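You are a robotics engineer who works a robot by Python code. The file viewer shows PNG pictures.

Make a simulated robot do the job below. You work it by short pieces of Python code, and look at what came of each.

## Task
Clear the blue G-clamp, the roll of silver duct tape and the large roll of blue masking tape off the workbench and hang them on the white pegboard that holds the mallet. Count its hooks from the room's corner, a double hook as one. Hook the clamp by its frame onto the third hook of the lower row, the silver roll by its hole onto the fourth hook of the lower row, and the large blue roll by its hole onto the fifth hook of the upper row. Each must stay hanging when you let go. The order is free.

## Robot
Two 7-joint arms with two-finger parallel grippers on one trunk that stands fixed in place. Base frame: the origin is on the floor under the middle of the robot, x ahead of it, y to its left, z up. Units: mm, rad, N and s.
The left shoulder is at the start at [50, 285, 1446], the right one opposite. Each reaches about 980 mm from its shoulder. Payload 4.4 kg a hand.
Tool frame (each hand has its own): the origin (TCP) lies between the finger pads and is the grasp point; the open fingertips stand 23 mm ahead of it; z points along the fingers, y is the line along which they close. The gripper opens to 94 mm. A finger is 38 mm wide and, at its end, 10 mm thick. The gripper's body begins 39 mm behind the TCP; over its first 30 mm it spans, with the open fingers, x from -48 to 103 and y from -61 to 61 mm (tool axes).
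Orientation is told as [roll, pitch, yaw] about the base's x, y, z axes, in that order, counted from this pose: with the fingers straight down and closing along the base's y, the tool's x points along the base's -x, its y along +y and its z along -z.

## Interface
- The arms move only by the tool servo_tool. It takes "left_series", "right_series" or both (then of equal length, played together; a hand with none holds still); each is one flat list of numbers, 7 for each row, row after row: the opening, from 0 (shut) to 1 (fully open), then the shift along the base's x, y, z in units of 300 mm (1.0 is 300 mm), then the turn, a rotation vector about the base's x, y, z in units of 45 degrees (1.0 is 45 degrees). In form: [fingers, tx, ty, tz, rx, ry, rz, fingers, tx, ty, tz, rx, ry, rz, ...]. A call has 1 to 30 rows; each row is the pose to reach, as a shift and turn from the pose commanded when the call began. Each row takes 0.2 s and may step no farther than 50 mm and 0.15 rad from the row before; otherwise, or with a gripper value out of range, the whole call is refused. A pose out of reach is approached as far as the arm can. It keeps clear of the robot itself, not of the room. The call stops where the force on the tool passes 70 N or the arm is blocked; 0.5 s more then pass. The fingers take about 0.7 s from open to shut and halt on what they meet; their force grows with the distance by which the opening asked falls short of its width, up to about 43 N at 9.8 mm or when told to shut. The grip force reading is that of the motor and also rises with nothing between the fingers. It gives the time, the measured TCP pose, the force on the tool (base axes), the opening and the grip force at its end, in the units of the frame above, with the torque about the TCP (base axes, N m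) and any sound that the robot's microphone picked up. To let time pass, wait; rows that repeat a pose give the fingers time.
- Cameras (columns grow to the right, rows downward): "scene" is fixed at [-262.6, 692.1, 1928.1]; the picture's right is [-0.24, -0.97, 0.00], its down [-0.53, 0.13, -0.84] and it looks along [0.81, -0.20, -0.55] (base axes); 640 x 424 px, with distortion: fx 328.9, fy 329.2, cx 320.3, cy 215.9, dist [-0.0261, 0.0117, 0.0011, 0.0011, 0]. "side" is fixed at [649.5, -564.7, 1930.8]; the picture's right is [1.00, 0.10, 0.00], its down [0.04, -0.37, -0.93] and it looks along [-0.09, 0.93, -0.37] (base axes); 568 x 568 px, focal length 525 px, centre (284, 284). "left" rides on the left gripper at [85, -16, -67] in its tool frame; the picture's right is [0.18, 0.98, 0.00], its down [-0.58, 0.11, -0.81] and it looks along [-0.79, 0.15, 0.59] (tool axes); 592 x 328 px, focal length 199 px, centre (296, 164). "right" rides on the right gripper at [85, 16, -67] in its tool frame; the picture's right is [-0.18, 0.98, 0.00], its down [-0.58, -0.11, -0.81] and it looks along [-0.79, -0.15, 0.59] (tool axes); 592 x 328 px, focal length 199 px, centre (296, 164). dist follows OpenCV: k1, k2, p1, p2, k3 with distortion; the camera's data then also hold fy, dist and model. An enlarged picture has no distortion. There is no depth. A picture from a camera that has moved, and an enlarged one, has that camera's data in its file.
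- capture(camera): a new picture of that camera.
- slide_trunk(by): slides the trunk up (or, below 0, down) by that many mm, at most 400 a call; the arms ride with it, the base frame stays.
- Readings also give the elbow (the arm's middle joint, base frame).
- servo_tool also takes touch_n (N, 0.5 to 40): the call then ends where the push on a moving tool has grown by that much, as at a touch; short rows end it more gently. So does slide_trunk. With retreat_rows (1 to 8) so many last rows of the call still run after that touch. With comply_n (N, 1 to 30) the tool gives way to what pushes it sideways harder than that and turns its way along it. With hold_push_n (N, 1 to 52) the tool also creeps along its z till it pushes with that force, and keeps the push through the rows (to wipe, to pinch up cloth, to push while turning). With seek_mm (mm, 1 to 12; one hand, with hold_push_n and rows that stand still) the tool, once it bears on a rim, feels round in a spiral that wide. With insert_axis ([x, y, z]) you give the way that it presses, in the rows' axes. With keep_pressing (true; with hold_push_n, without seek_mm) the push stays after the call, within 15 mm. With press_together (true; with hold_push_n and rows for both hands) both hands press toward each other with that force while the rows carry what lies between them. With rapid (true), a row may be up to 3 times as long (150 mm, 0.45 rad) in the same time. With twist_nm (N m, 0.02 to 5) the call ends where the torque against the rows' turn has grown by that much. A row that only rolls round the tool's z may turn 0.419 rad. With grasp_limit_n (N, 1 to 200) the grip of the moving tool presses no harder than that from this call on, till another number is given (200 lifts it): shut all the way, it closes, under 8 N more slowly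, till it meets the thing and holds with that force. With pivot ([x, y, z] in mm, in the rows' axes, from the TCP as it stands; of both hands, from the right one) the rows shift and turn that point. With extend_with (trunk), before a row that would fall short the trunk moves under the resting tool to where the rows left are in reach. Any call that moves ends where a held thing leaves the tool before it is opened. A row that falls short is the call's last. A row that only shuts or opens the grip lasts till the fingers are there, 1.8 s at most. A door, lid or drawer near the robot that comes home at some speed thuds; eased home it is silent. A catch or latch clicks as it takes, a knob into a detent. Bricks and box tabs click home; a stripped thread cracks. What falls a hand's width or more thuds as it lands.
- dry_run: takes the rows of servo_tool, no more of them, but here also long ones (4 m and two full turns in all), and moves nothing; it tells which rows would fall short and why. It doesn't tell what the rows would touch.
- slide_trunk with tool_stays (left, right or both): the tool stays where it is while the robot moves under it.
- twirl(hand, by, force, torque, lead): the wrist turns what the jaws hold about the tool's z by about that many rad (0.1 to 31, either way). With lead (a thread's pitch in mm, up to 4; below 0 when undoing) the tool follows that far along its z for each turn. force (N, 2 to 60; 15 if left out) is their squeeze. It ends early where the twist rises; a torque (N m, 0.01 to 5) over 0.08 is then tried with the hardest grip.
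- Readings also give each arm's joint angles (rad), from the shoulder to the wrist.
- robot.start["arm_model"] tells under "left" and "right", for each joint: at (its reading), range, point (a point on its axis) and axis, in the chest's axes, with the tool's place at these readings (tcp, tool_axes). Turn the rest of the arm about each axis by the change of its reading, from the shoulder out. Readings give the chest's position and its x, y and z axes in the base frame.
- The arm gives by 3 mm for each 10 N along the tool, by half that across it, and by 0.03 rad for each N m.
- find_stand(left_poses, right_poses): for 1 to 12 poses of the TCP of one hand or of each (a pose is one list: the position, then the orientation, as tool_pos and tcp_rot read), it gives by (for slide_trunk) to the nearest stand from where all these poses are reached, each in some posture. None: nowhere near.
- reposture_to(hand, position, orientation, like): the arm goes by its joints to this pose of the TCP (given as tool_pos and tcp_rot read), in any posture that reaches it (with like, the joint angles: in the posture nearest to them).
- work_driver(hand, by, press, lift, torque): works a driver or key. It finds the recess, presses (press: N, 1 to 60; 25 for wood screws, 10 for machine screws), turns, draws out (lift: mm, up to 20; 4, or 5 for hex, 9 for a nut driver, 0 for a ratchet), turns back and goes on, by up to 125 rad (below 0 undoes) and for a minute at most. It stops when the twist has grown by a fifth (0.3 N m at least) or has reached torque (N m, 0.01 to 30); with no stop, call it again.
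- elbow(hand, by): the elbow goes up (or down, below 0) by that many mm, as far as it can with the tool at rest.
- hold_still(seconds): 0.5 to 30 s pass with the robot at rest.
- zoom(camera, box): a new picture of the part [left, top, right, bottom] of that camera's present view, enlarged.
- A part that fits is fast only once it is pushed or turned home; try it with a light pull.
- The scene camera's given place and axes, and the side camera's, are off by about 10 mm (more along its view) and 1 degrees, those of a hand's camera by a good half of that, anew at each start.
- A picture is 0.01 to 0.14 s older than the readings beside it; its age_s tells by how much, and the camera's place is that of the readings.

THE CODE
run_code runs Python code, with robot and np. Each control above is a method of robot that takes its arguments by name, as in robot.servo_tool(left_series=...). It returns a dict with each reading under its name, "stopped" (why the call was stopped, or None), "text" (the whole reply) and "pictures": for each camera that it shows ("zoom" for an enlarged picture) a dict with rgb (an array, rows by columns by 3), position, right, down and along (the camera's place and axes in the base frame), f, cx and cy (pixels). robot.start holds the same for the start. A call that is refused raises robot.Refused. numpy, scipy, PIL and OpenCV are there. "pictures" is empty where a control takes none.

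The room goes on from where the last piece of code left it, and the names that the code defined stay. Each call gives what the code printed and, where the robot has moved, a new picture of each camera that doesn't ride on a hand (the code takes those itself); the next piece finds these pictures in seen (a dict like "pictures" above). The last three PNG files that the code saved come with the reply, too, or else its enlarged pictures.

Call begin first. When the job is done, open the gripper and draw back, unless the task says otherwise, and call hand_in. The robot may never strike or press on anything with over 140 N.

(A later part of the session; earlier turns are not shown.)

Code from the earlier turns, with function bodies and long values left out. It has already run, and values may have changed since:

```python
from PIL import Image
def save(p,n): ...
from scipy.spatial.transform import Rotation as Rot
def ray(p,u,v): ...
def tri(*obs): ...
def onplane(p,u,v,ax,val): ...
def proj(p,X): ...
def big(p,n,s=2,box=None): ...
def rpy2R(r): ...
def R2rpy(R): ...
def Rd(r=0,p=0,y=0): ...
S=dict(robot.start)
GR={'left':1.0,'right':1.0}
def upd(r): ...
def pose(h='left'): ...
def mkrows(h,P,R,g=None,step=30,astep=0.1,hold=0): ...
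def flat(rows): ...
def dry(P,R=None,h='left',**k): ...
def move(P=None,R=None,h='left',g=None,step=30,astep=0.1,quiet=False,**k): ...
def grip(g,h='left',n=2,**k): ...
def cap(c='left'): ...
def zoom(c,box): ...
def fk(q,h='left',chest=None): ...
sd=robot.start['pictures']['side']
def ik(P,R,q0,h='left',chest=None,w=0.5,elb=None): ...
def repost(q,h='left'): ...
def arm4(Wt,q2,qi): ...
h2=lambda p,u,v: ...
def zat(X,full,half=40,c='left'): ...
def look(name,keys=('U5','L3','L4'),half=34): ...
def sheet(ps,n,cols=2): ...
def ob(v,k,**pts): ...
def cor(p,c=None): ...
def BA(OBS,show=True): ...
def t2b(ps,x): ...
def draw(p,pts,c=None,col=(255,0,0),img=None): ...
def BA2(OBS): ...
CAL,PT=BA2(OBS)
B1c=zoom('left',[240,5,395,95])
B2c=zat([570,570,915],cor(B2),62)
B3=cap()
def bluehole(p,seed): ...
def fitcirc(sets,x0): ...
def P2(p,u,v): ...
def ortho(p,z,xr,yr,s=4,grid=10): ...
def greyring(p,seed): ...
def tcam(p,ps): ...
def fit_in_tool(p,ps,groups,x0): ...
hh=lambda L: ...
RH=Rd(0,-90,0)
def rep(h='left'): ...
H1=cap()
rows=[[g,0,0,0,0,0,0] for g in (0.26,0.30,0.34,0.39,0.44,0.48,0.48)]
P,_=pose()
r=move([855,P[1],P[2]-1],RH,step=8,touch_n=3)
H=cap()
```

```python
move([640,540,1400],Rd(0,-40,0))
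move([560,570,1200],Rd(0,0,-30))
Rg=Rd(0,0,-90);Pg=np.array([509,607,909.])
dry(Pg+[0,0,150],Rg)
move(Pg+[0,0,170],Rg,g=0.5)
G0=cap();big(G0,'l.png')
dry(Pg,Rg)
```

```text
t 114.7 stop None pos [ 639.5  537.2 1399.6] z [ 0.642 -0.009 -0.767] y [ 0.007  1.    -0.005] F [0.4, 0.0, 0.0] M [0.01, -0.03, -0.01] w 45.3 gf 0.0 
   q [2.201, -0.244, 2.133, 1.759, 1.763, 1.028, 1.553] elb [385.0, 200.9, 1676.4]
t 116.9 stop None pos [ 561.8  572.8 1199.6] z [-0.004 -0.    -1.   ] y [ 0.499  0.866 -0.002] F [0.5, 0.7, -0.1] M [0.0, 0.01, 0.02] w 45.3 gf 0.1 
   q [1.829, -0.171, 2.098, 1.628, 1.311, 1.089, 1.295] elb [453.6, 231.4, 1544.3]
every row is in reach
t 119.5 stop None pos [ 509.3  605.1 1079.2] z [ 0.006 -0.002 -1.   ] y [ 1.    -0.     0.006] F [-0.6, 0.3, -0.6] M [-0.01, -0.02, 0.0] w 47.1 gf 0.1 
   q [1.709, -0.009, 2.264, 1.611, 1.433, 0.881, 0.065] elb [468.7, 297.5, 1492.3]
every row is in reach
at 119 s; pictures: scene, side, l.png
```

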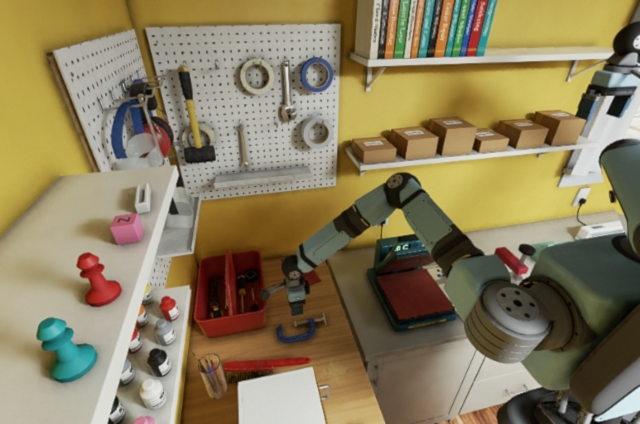

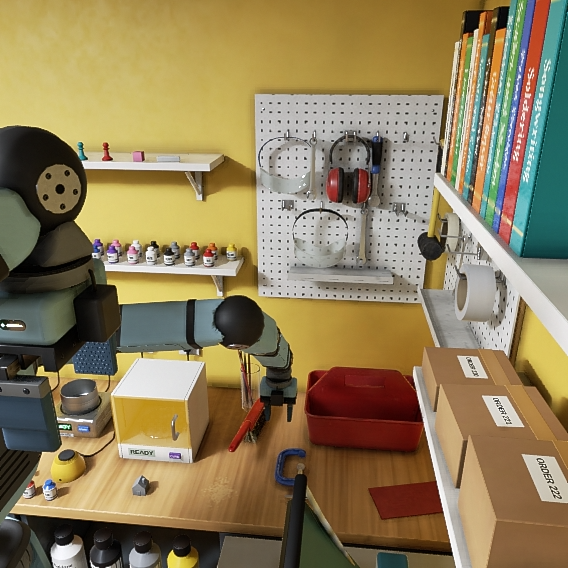

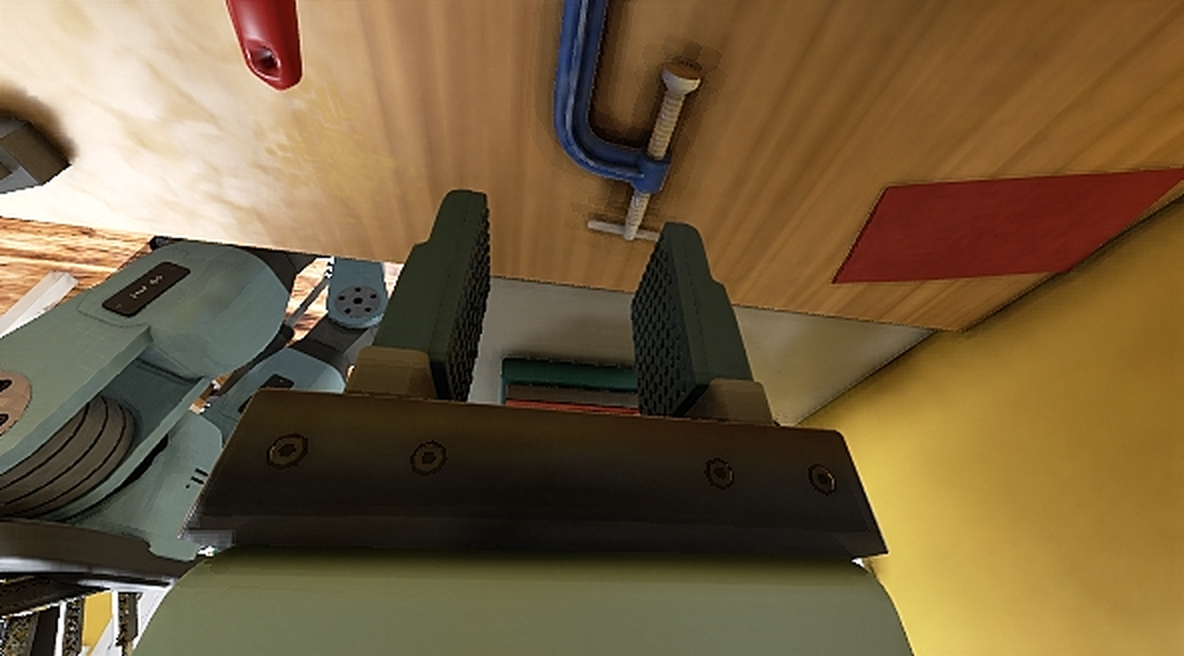

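```python
print('brush end',tri(P2(G0,283/2,88/2),(sd,231,452)))
move(Pg+[0,0,55],Rg,step=20)
upd(robot.hold_still(seconds=1.0));rep();F0=np.array(S['left_contact_force']);M0=np.array(S['left_moment'])
G=cap();Gz=zoom('left',[190,0,450,144]);big(G,'l.png')
Image.fromarray(np.vstack([ortho(Gz,895,(490,600),(470,680),5),ortho(G0,895,(490,600),(470,680),5)])).save('b.png')
print('T end a',tri(P2(B1c,65,124),P2(B2c,114,354),P2(B3,292,81),P2(G0,591/2,225/2)))
save(zoom('side',[240,410,340,510]),'a.png')
```

```text
brush end (array([390.1, 595.1, 962.7]), [1.4, 1.4])
t 121.2 stop None pos [509.5 606.4 964.5] z [ 0.006 -0.003 -1.   ] y [1.    0.003 0.006] F [0.4, 0.7, -0.5] M [-0.01, 0.01, 0.0] w 47.1 gf 0.2 
   q [1.452, 0.002, 2.255, 1.438, 1.621, 0.88, 0.072] elb [464.1, 301.7, 1382.7]
t 122.2 stop None pos [509.8 606.3 964.6] z [-0.005  0.003 -1.   ] y [ 1.     0.004 -0.005] F [-0.1, -0.2, -0.5] M [0.02, 0.03, 0.01] w 47.1 gf 0.1 
   q [1.449, 0.0, 2.25, 1.435, 1.611, 0.881, 0.084] elb [463.4, 299.0, 1382.3]
T end a (array([537.7, 489.9, 892. ]), [1.6, 2.5, 1.0, 4.2])
at 122 s; pictures: scene, side, l.png, b.png, a.png
```

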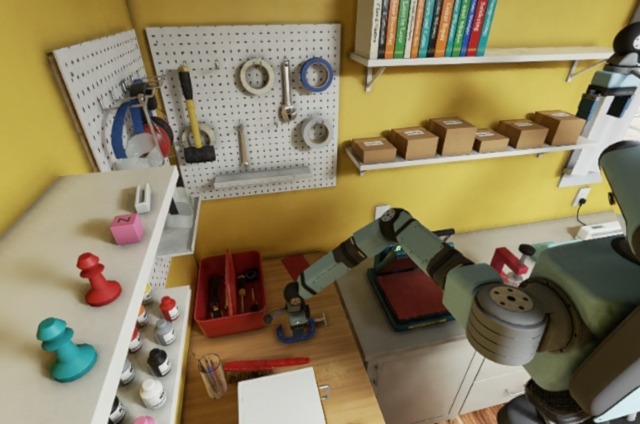

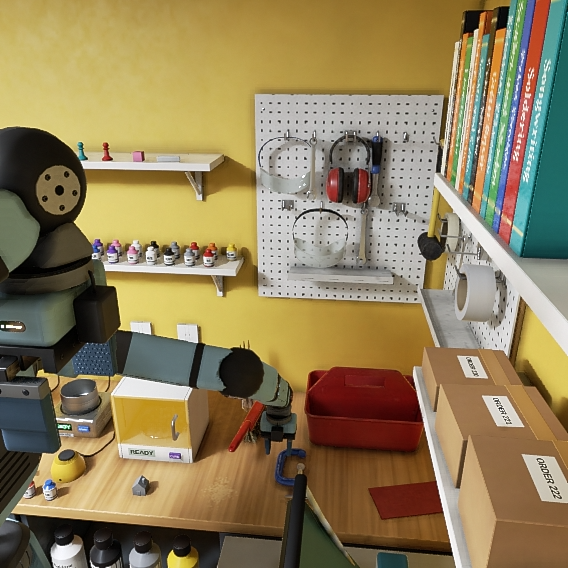

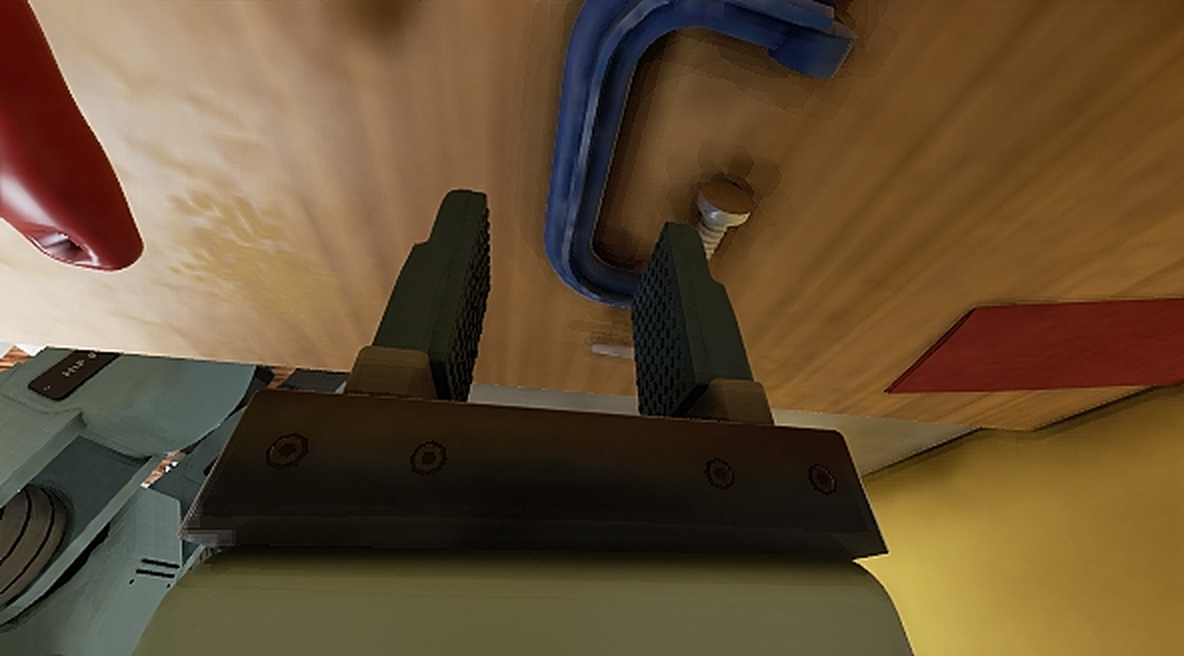

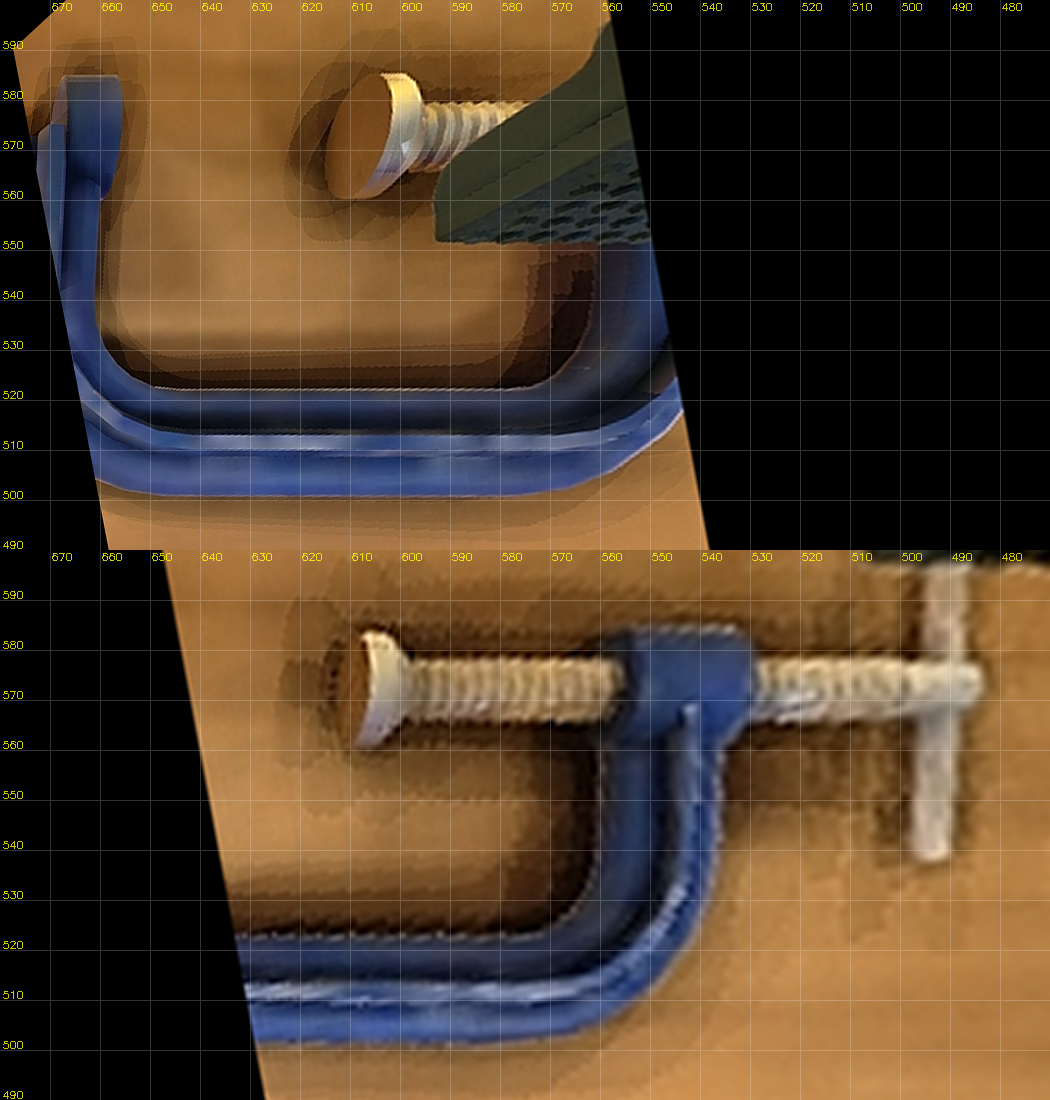

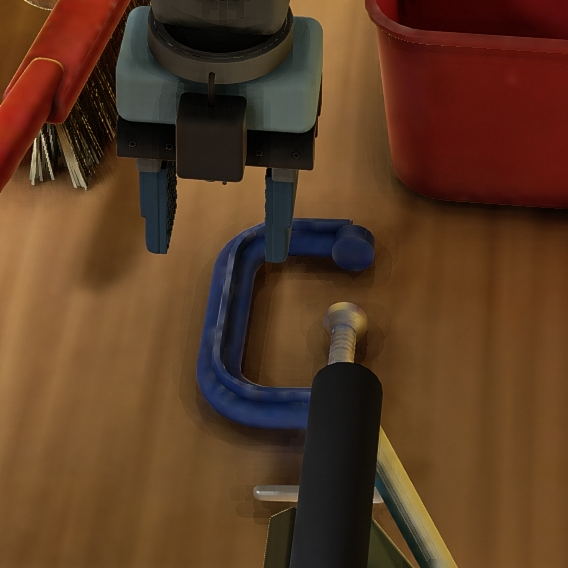

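```python
move([511.5,610,935],Rg,step=10,touch_n=5)
move([511.5,610,915],Rg,step=5,touch_n=4)
r=move([511.5,610,901],Rg,step=2,touch_n=3)
G=cap();big(G,'l.png');save(zoom('side',[240,410,340,510]),'a.png')
```

```text
t 123.8 stop None pos [510.8 611.2 935.4] z [ 0.005 -0.002 -1.   ] y [1.    0.004 0.005] F [-0.9, -0.6, 0.3] M [-0.01, -0.03, -0.03] w 47.1 gf 0.0 
   q [1.358, 0.002, 2.217, 1.356, 1.679, 0.904, 0.106] elb [457.3, 301.3, 1344.0]
t 125.2 stop None pos [511.5 610.2 915.2] z [ 0.004 -0.003 -1.   ] y [ 1.    -0.005  0.004] F [1.0, 0.4, -0.5] M [0.02, -0.02, -0.01] w 47.1 gf 0.1 
   q [1.323, 0.012, 2.227, 1.311, 1.688, 0.887, 0.112] elb [455.2, 306.0, 1329.7]
t 127.4 stop stopped in row 8 (left hand): the force on the tool changed by as much as was asked; the commanded pose now lies on the row's line, as far along as the tool got pos [513.2 612.4 902. ] z [-0.002  0.    -1.   ] y [ 1.    -0.007 -0.002] F [0.1, -0.3, 0.4] M [0.03, -0.01, -0.02] w 47.1 gf 0.0 
   q [1.297, 0.024, 2.227, 1.272, 1.681, 0.881, 0.136] elb [451.9, 311.0, 1320.5]
at 127 s; pictures: scene, side, l.png, a.png
```

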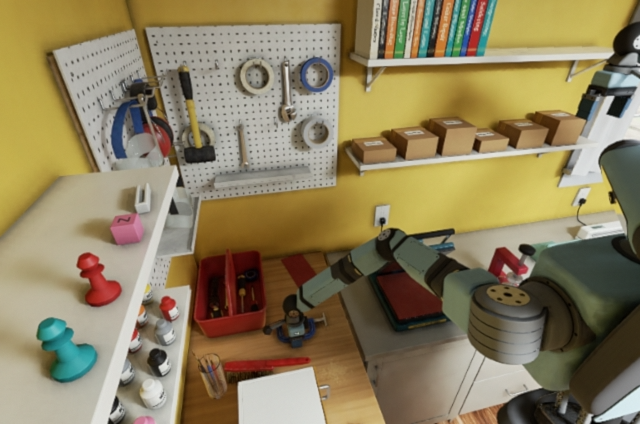

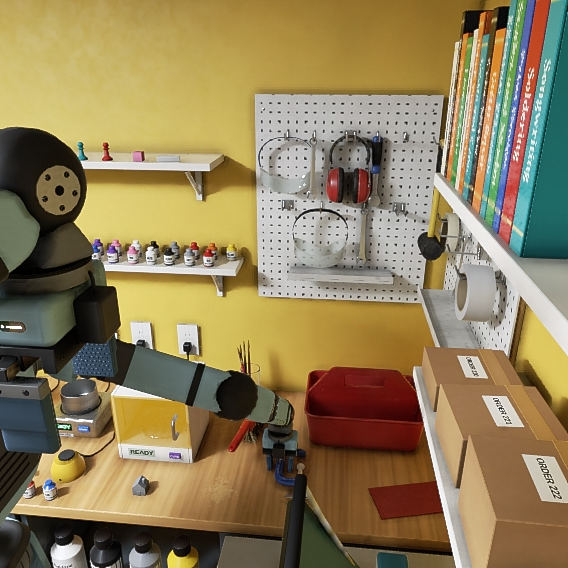

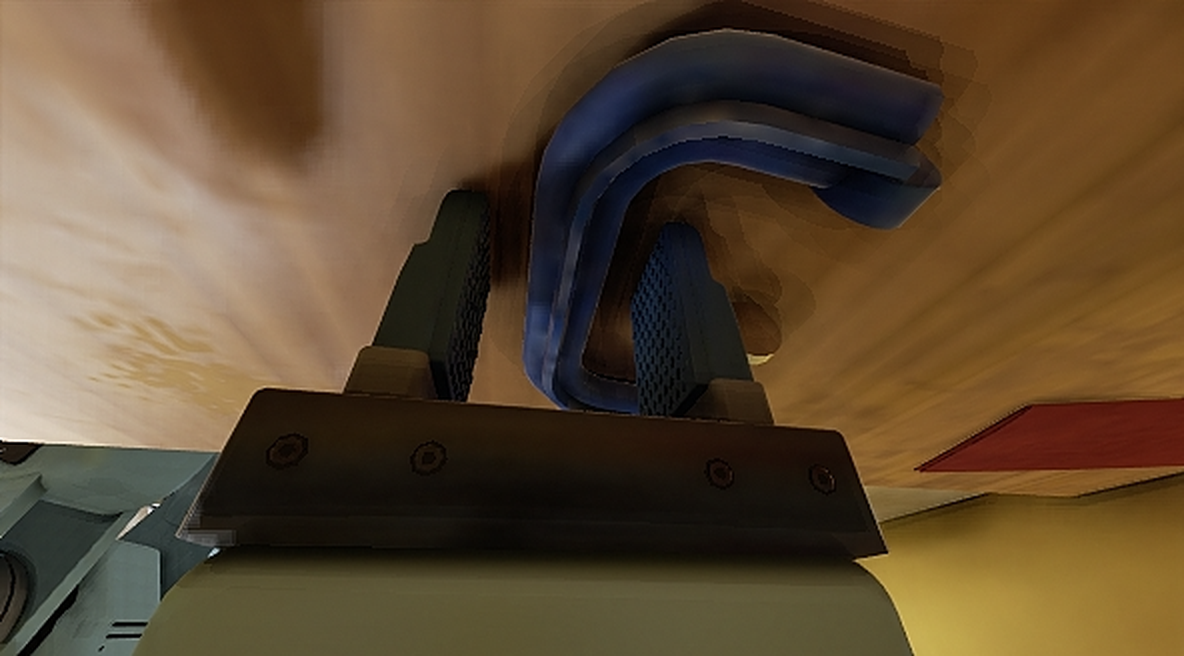

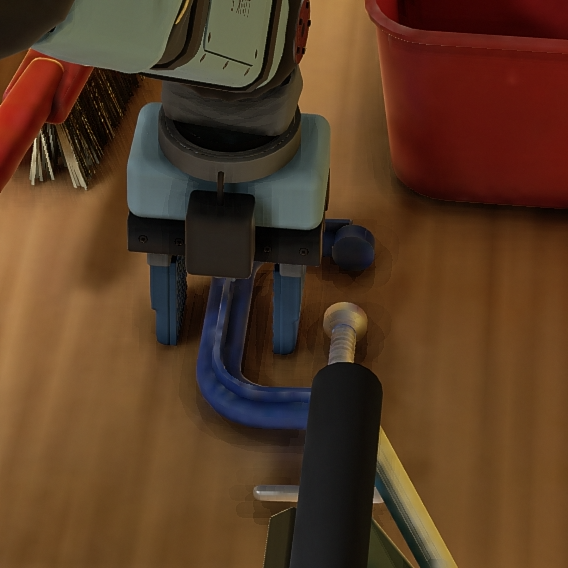

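```python
move([513,612,904],Rg,step=2)
rows=[[g,0,0,0,0,0,0] for g in (0.42,0.34,0.27,0.2,0.1,0,0,0)]
upd(robot.servo_tool(left_series=flat(rows)));GR['left']=0.0;rep()
Gg=cap();Gg_pose=pose()
P,_=pose()
move(P+[0,0,20],Rg,step=4)
move(P+[0,0,70],Rg,step=10)
upd(robot.hold_still(seconds=3.0));rep();F1=np.array(S['left_contact_force']);M1=np.array(S['left_moment'])
G2=cap();big(Gg,'a.png');big(G2,'l.png');save(zoom('side',[235,390,345,500]),'b.png')
```

```text
t 128.0 stop None pos [511.2 611.  905.8] z [-0.004 -0.    -1.   ] y [ 1.     0.003 -0.004] F [0.4, 0.4, 0.0] M [-0.01, 0.0, 0.0] w 47.1 gf 0.1 
   q [1.3, 0.019, 2.227, 1.283, 1.682, 0.881, 0.141] elb [450.5, 312.9, 1323.4]
t 130.8 stop None pos [511.1 611.  905.7] z [-0.003 -0.    -1.   ] y [ 1.     0.002 -0.003] F [0.3, -0.2, 0.7] M [0.05, -0.04, -0.01] w 21.4 gf 42.1 
   q [1.3, 0.019, 2.227, 1.283, 1.682, 0.883, 0.141] elb [450.5, 312.9, 1323.4]
t 132.1 stop None pos [511.9 610.1 925.6] z [-0.001  0.003 -1.   ] y [ 1.     0.003 -0.001] F [-0.7, 0.8, -4.6] M [0.09, 0.17, 0.01] w 21.4 gf 42.1 
   q [1.339, 0.002, 2.215, 1.337, 1.681, 0.895, 0.119] elb [456.2, 300.8, 1337.7]
t 133.7 stop None pos [510.4 610.8 975.5] z [ 0.    -0.003 -1.   ] y [ 1.     0.002 -0.   ] F [0.8, -0.2, -4.9] M [0.09, 0.16, 0.01] w 21.4 gf 42.4 
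   q [1.422, -0.026, 2.183, 1.44, 1.66, 0.948, 0.084] elb [464.9, 292.4, 1372.7]
t 136.7 stop None pos [510.5 611.  975.2] z [ 0.    -0.003 -1.   ] y [ 1.     0.002 -0.   ] F [0.9, -0.3, -4.6] M [0.11, 0.14, 0.05] w 21.4 gf 42.0 
   q [1.422, -0.024, 2.183, 1.438, 1.658, 0.948, 0.084] elb [464.9, 292.4, 1372.7]
at 137 s; pictures: scene, side, a.png, l.png, b.png
```

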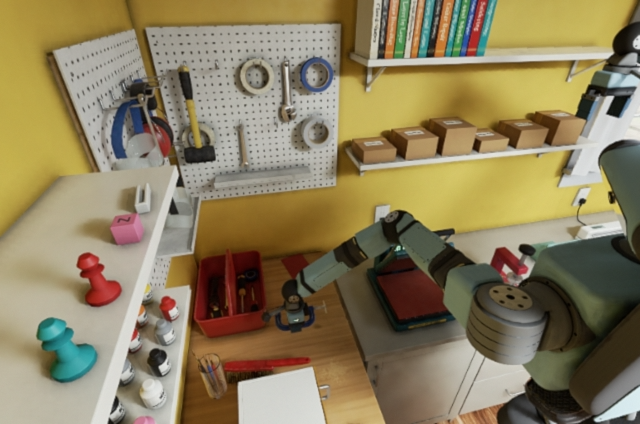

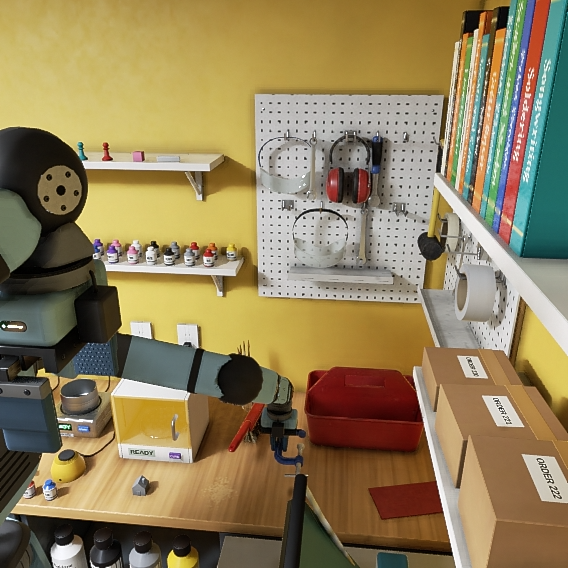

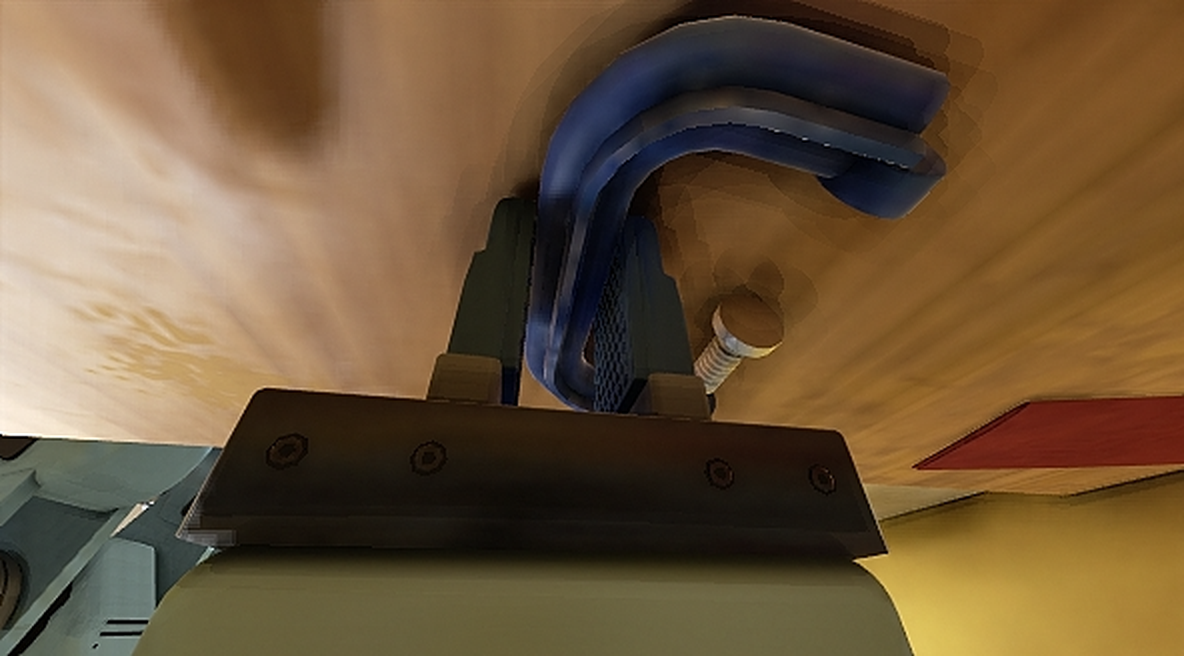

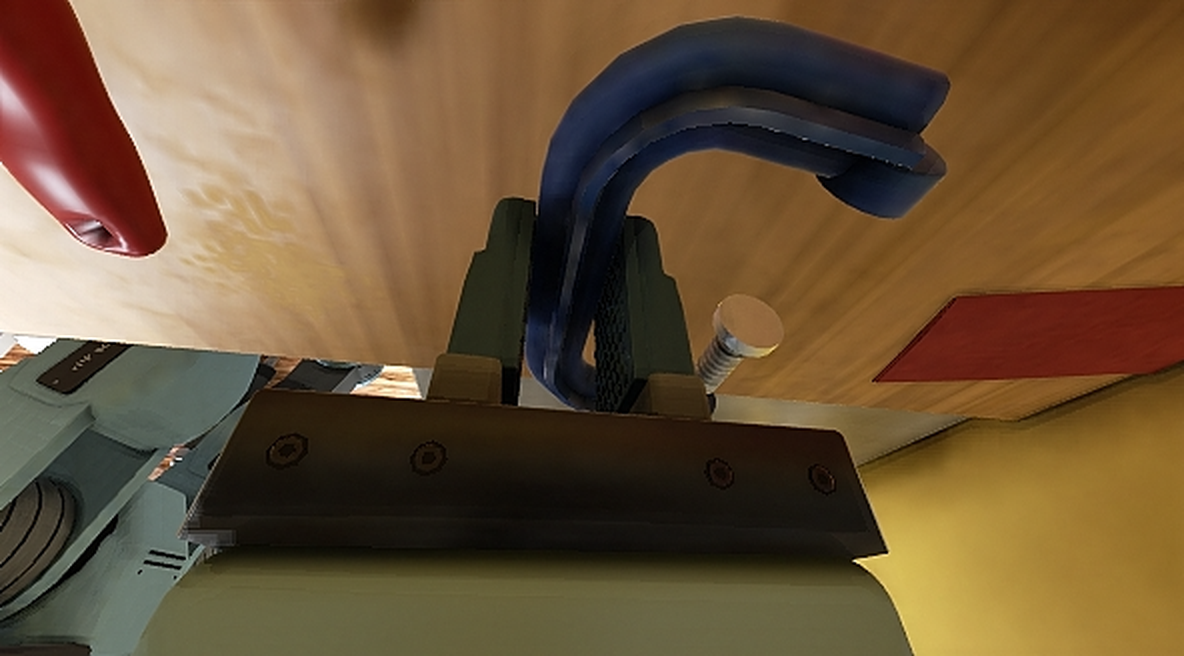

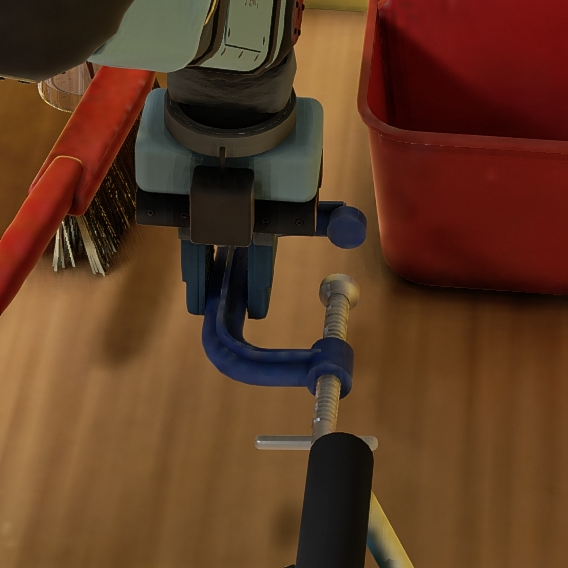

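```python
RC=Rot.from_euler('x',-20,degrees=True).as_matrix()@RH
move([520,600,1130],Rd(0,0,-90),step=25)
move([570,570,1250],Rd(0,-15,-30),step=25,astep=0.08)
move([650,550,1420],Rd(0,-55,0),step=25,astep=0.08)
dry([780,544.5,1541],RC)
move([780,544.5,1541],RC,step=25,astep=0.08)
dry([914,544.5,1541],RC)
move([845,544.5,1541],RC,step=12)
upd(robot.hold_still(seconds=1.5));rep()
H=cap();big(H,'l.png')
save(zoom('side',[370,190,520,340]),'a.png')
save(zoom('scene',[220,80,340,180]),'b.png')
```

```text
t 138.5 stop None pos [ 520.9  600.  1133.8] z [ 0.    -0.003 -1.   ] y [ 1.     0.002 -0.   ] F [-0.5, -0.7, -4.2] M [0.12, 0.16, -0.02] w 21.4 gf 41.8 
   q [1.67, -0.133, 2.051, 1.649, 1.501, 1.103, 0.096] elb [468.0, 246.7, 1477.1]
t 142.4 stop None pos [ 570.5  569.2 1246.1] z [ 0.218 -0.122 -0.968] y [0.499 0.867 0.003] F [0.3, 0.3, -5.0] M [-0.09, 0.18, 0.01] w 21.4 gf 42.1 
   q [1.868, -0.18, 2.011, 1.695, 1.557, 1.262, 1.136] elb [452.2, 228.0, 1554.0]
t 145.0 stop None pos [ 647.5  551.7 1421.3] z [ 0.822 -0.004 -0.569] y [ 0.004  1.    -0.001] F [0.1, 0.7, -5.3] M [-0.15, 0.12, 0.02] w 21.4 gf 41.9 
   q [2.171, -0.239, 2.087, 1.803, 2.108, 1.119, 1.353] elb [397.3, 203.8, 1667.3]
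every row is in reach
t 147.2 stop None pos [ 779.6  544.2 1542.4] z [ 1.    -0.001 -0.005] y [-0.001  0.94  -0.34 ] F [1.2, -0.5, -4.5] M [-0.13, 0.08, 0.02] w 21.4 gf 42.2 
   q [2.21, -0.14, 2.241, 1.485, 2.649, 1.016, 1.457] elb [394.0, 243.9, 1683.3]
every row is in reach
t 149.0 stop None pos [ 844.5  545.2 1539.8] z [1.    0.    0.001] y [ 0.     0.941 -0.339] F [0.6, 0.2, -5.3] M [-0.17, 0.03, 0.03] w 21.4 gf 41.7 
   q [2.117, -0.077, 2.251, 1.241, 2.656, 0.883, 1.501] elb [415.8, 270.3, 1652.5]
t 150.5 stop None pos [ 844.6  545.4 1539.7] z [1.    0.001 0.   ] y [-0.001  0.941 -0.339] F [0.2, 0.2, -4.3] M [-0.19, 0.06, 0.02] w 21.4 gf 41.7 
   q [2.117, -0.079, 2.251, 1.241, 2.656, 0.883, 1.501] elb [415.8, 270.3, 1652.5]
at 151 s; pictures: scene, side, l.png, a.png, b.png
```

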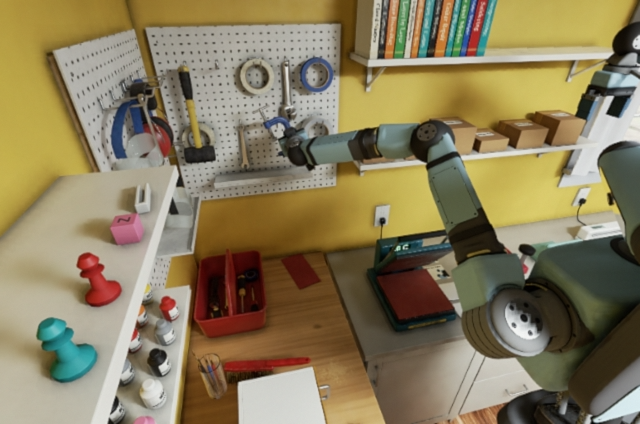

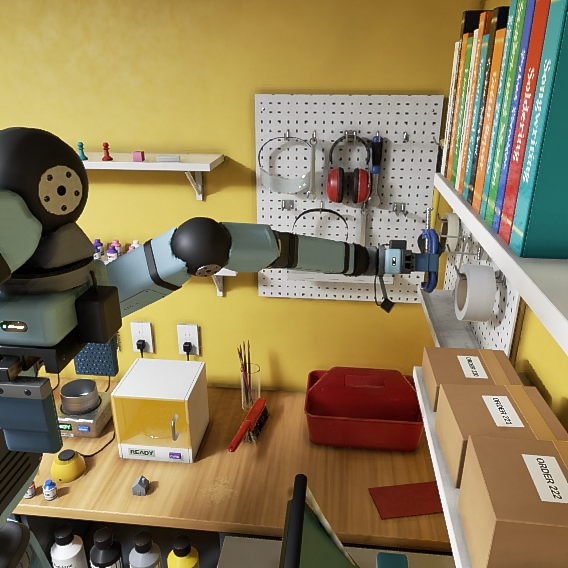

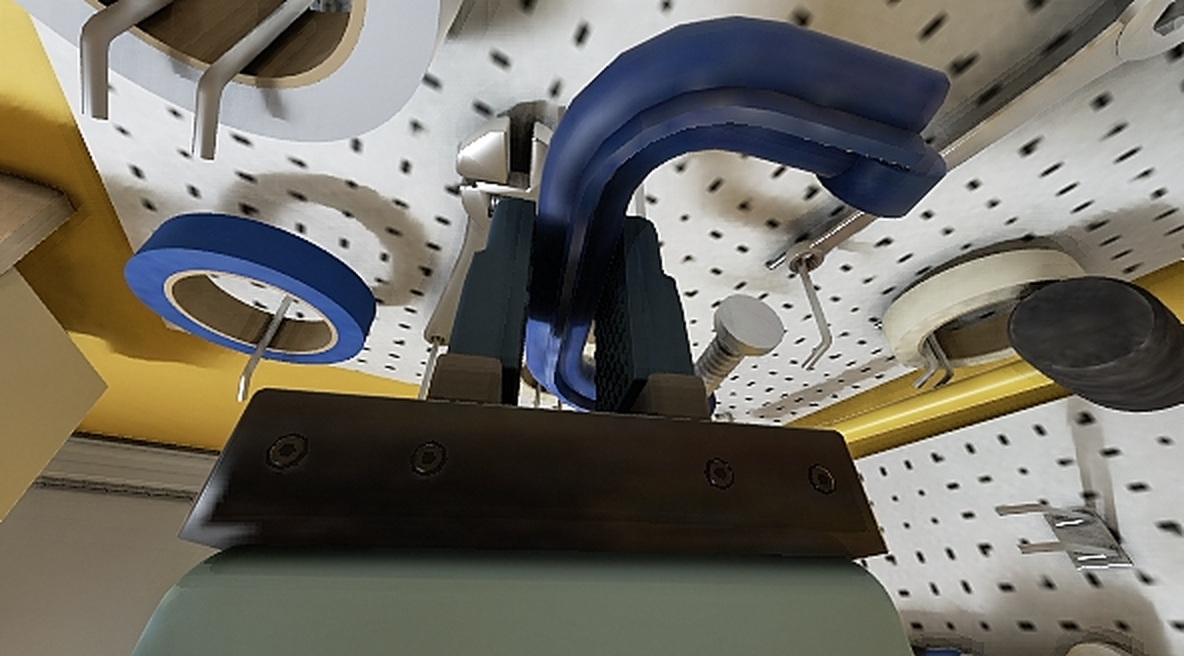

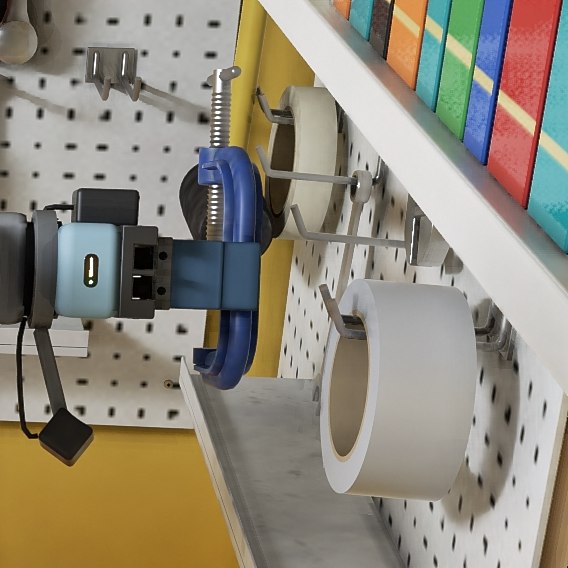

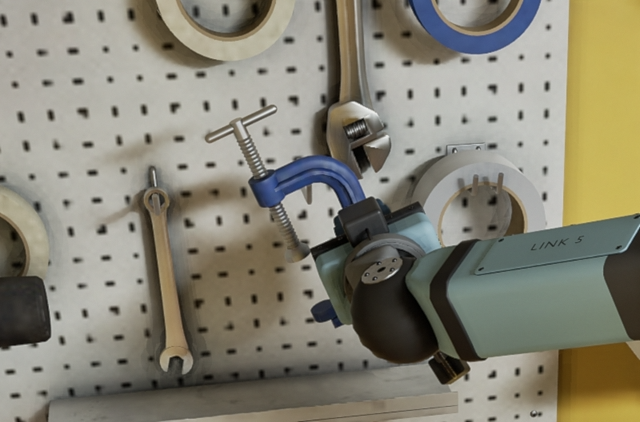

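```python
r=move([868,544.5,1541],RC,step=8,touch_n=4)
if not r['stopped']: r=move([888,544.5,1541],RC,step=4,touch_n=3)
H=cap();big(H,'l.png')
save(zoom('side',[400,200,510,310]),'a.png')
save(zoom('scene',[240,95,320,155]),'b.png')
```

```text
t 152.0 stop None pos [ 870.   542.2 1539.8] z [1.    0.    0.006] y [ 0.002  0.937 -0.349] F [0.3, -0.5, -4.0] M [-0.19, 0.04, -0.01] w 21.4 gf 41.9 
   q [2.082, -0.052, 2.258, 1.14, 2.655, 0.826, 1.529] elb [423.6, 281.1, 1643.3]
t 153.6 stop None pos [ 888.7  545.4 1541.6] z [ 1.     0.    -0.004] y [-0.002  0.94  -0.341] F [-0.7, -0.4, -5.5] M [-0.21, 0.06, 0.0] w 21.4 gf 41.7 
   q [2.053, -0.024, 2.257, 1.045, 2.623, 0.775, 1.564] elb [428.5, 290.7, 1625.8]
at 154 s; pictures: scene, side, l.png, a.png, b.png
```

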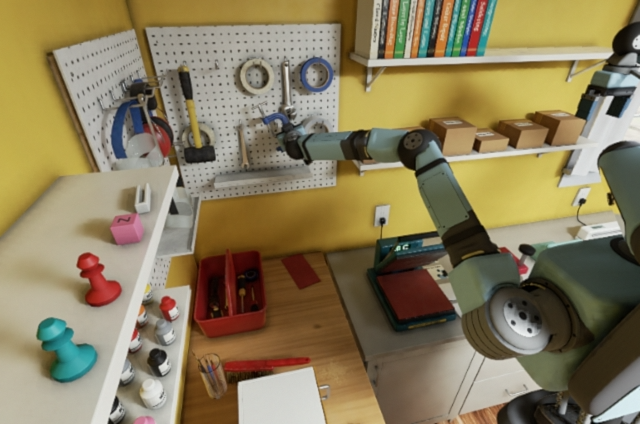

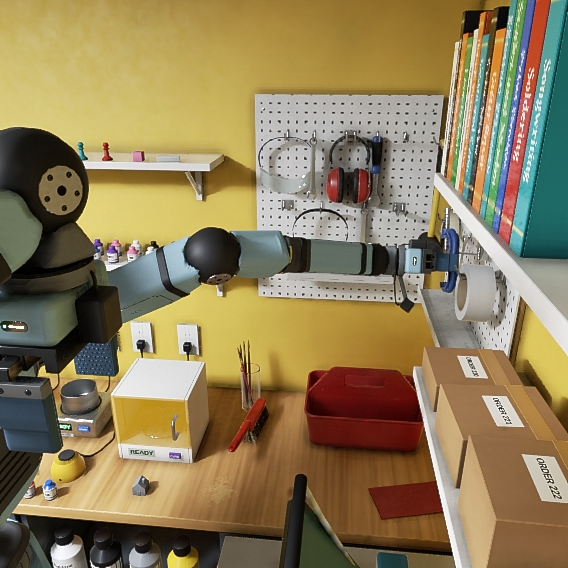

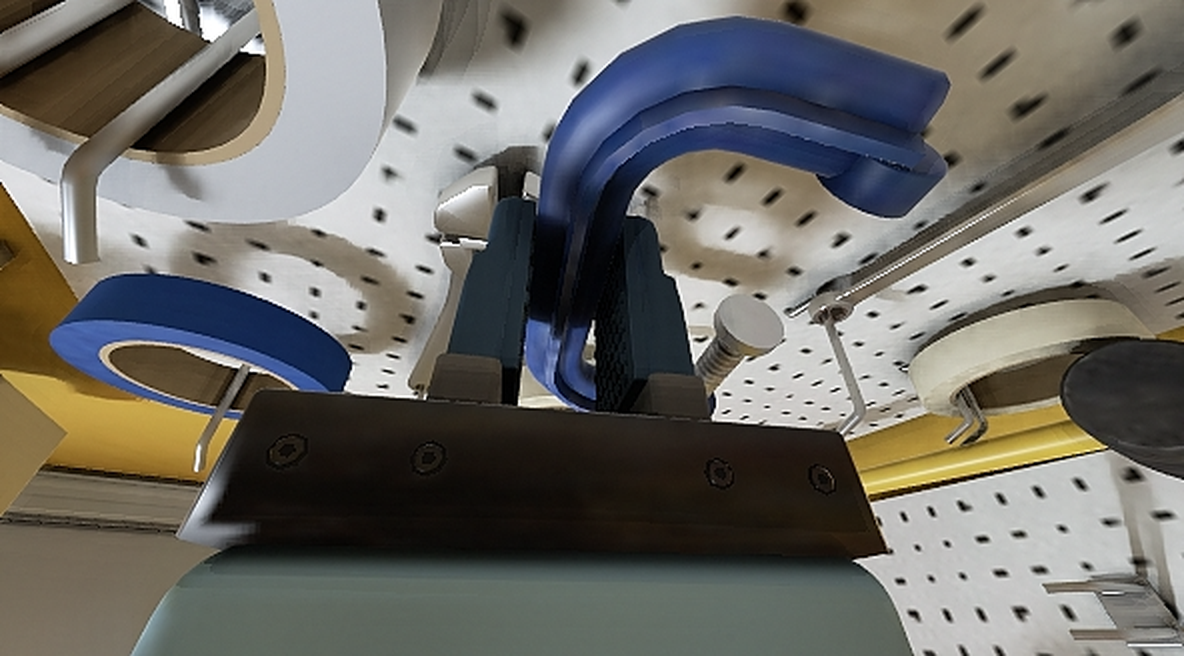

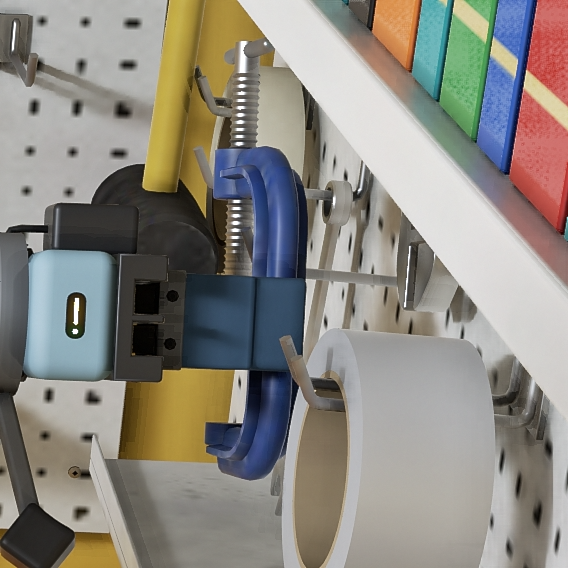

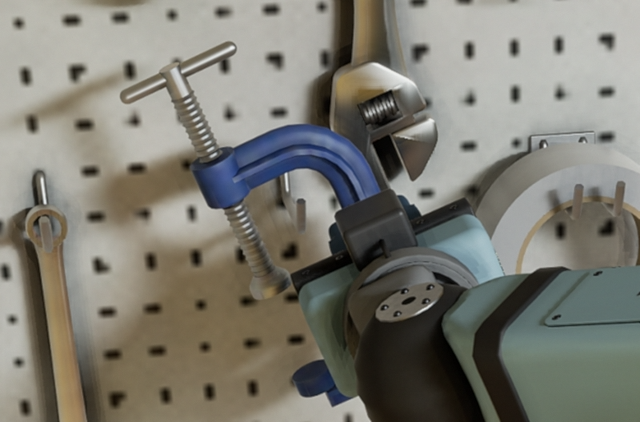

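```python
r=move([915,545,1540],RC,step=4,touch_n=3)
if not r['stopped']: r=move([915,550,1520],RC,step=4,touch_n=3)
if not r['stopped']: r=move([915,552,1502],RC,step=2,touch_n=3.5)
upd(robot.hold_still(seconds=1.0));rep()
save(zoom('side',[400,200,510,310]),'a.png')
save(zoom('scene',[240,95,320,155]),'b.png')
```

```text
t 155.7 stop None pos [ 914.9  545.9 1538.3] z [ 1.     0.002 -0.004] y [-0.004  0.94  -0.341] F [-0.1, -0.6, -4.9] M [-0.19, 0.1, 0.02] w 21.4 gf 42.1 
   q [2.004, 0.014, 2.26, 0.913, 2.602, 0.707, 1.604] elb [435.9, 306.7, 1609.5]
t 157.4 stop None pos [ 913.6  549.2 1521.2] z [1.    0.002 0.003] y [-0.001  0.94  -0.34 ] F [1.0, 0.7, -4.0] M [-0.16, 0.04, 0.02] w 21.4 gf 42.2 
   q [1.981, 0.019, 2.264, 0.92, 2.648, 0.724, 1.56] elb [441.0, 307.4, 1600.0]
t 159.5 stop stopped in row 8 (left hand): the force on the tool changed by as much as was asked; the commanded pose now lies on the row's line, as far along as the tool got pos [ 913.3  550.8 1510.7] z [1.    0.003 0.001] y [-0.003  0.94  -0.342] F [-0.1, 0.0, -4.0] M [-0.15, 0.06, -0.02] w 21.4 gf 42.1 
   q [1.969, 0.023, 2.267, 0.916, 2.662, 0.731, 1.55] elb [442.0, 311.0, 1593.9]
t 160.5 stop None pos [ 913.3  550.8 1510.7] z [1.    0.002 0.002] y [-0.002  0.94  -0.34 ] F [0.3, 0.3, -3.7] M [-0.15, 0.06, -0.04] w 21.4 gf 42.4 
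   q [1.969, 0.023, 2.267, 0.916, 2.662, 0.731, 1.55] elb [442.0, 311.0, 1593.9]
at 161 s; pictures: scene, side, a.png, b.png
```

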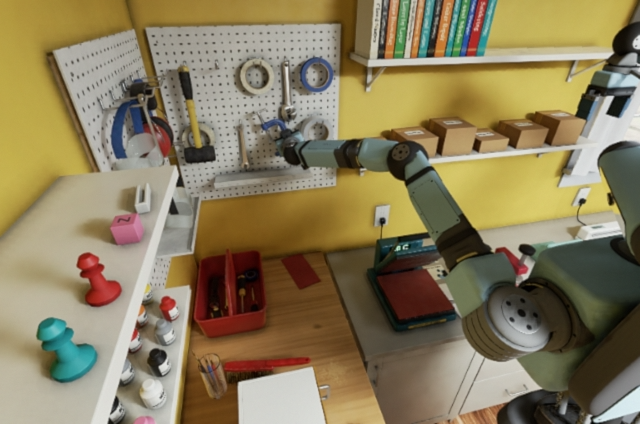

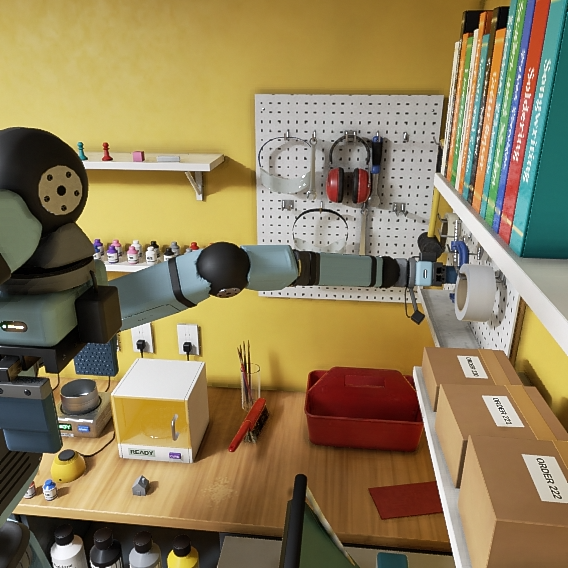

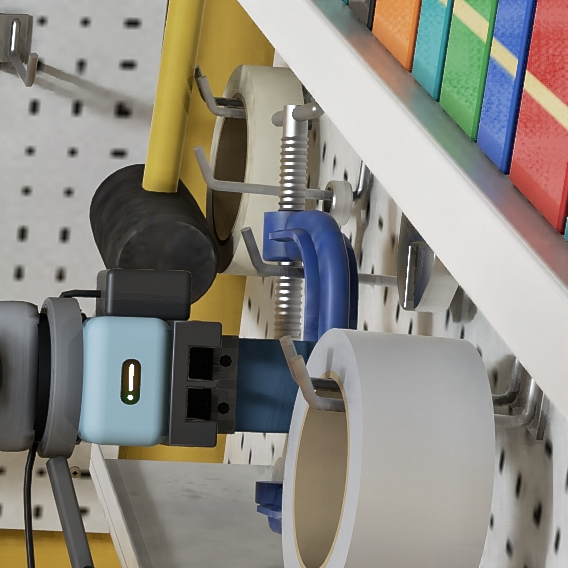

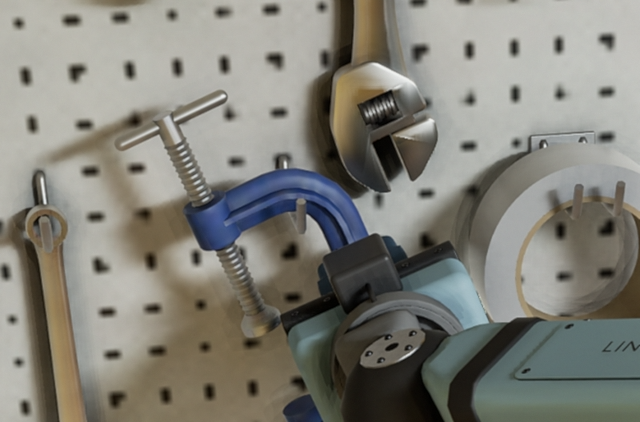

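```python
rows=[[g,0,0,0,0,0,0] for g in (0.2,0.23,0.26,0.26,0.30,0.30,0.34,0.38,0.42,0.46,0.46)]
upd(robot.servo_tool(left_series=flat(rows)));GR['left']=0.46;rep()
upd(robot.hold_still(seconds=2.0));rep();print(S['text'][-300:])
H=cap();big(H,'l.png')
save(zoom('side',[400,200,510,310]),'a.png')
save(zoom('scene',[240,95,320,155]),'b.png')
```

```text
t 163.9 stop None pos [ 914.7  553.4 1510.5] z [1.    0.002 0.002] y [-0.002  0.94  -0.341] F [0.2, 0.6, 1.2] M [-0.02, 0.0, 0.0] w 43.0 gf 0.2 
   q [1.963, 0.028, 2.267, 0.908, 2.662, 0.73, 1.55] elb [441.1, 309.5, 1592.2]
t 165.9 stop None pos [ 914.7  553.1 1510.7] z [1.    0.    0.002] y [ 0.     0.94  -0.341] F [0.1, 0.0, -0.7] M [-0.02, -0.02, -0.02] w 43.0 gf 0.1 
   q [1.963, 0.026, 2.267, 0.908, 2.662, 0.73, 1.55] elb [441.1, 309.5, 1592.2]
ht_gripper_width: 94.1
right_finger_force: 0.1
right_joint angles: [2.503, 0.728, -1.712, 1.714, -0.792, 1.934, -2.058]
right_elbow: [247.9, -549.6, 1703.9]
trunk travel left (down, up): [-523.0, 41.0]
chest position: [1.8, 0.0, 1444.5]
chest axes: [[1.0, 0.0, 0.0], [0.0, 1.0, 0.0], [0.0, 0.0, 1.0]]
at 166 s; pictures: scene, side, l.png, a.png, b.png
```

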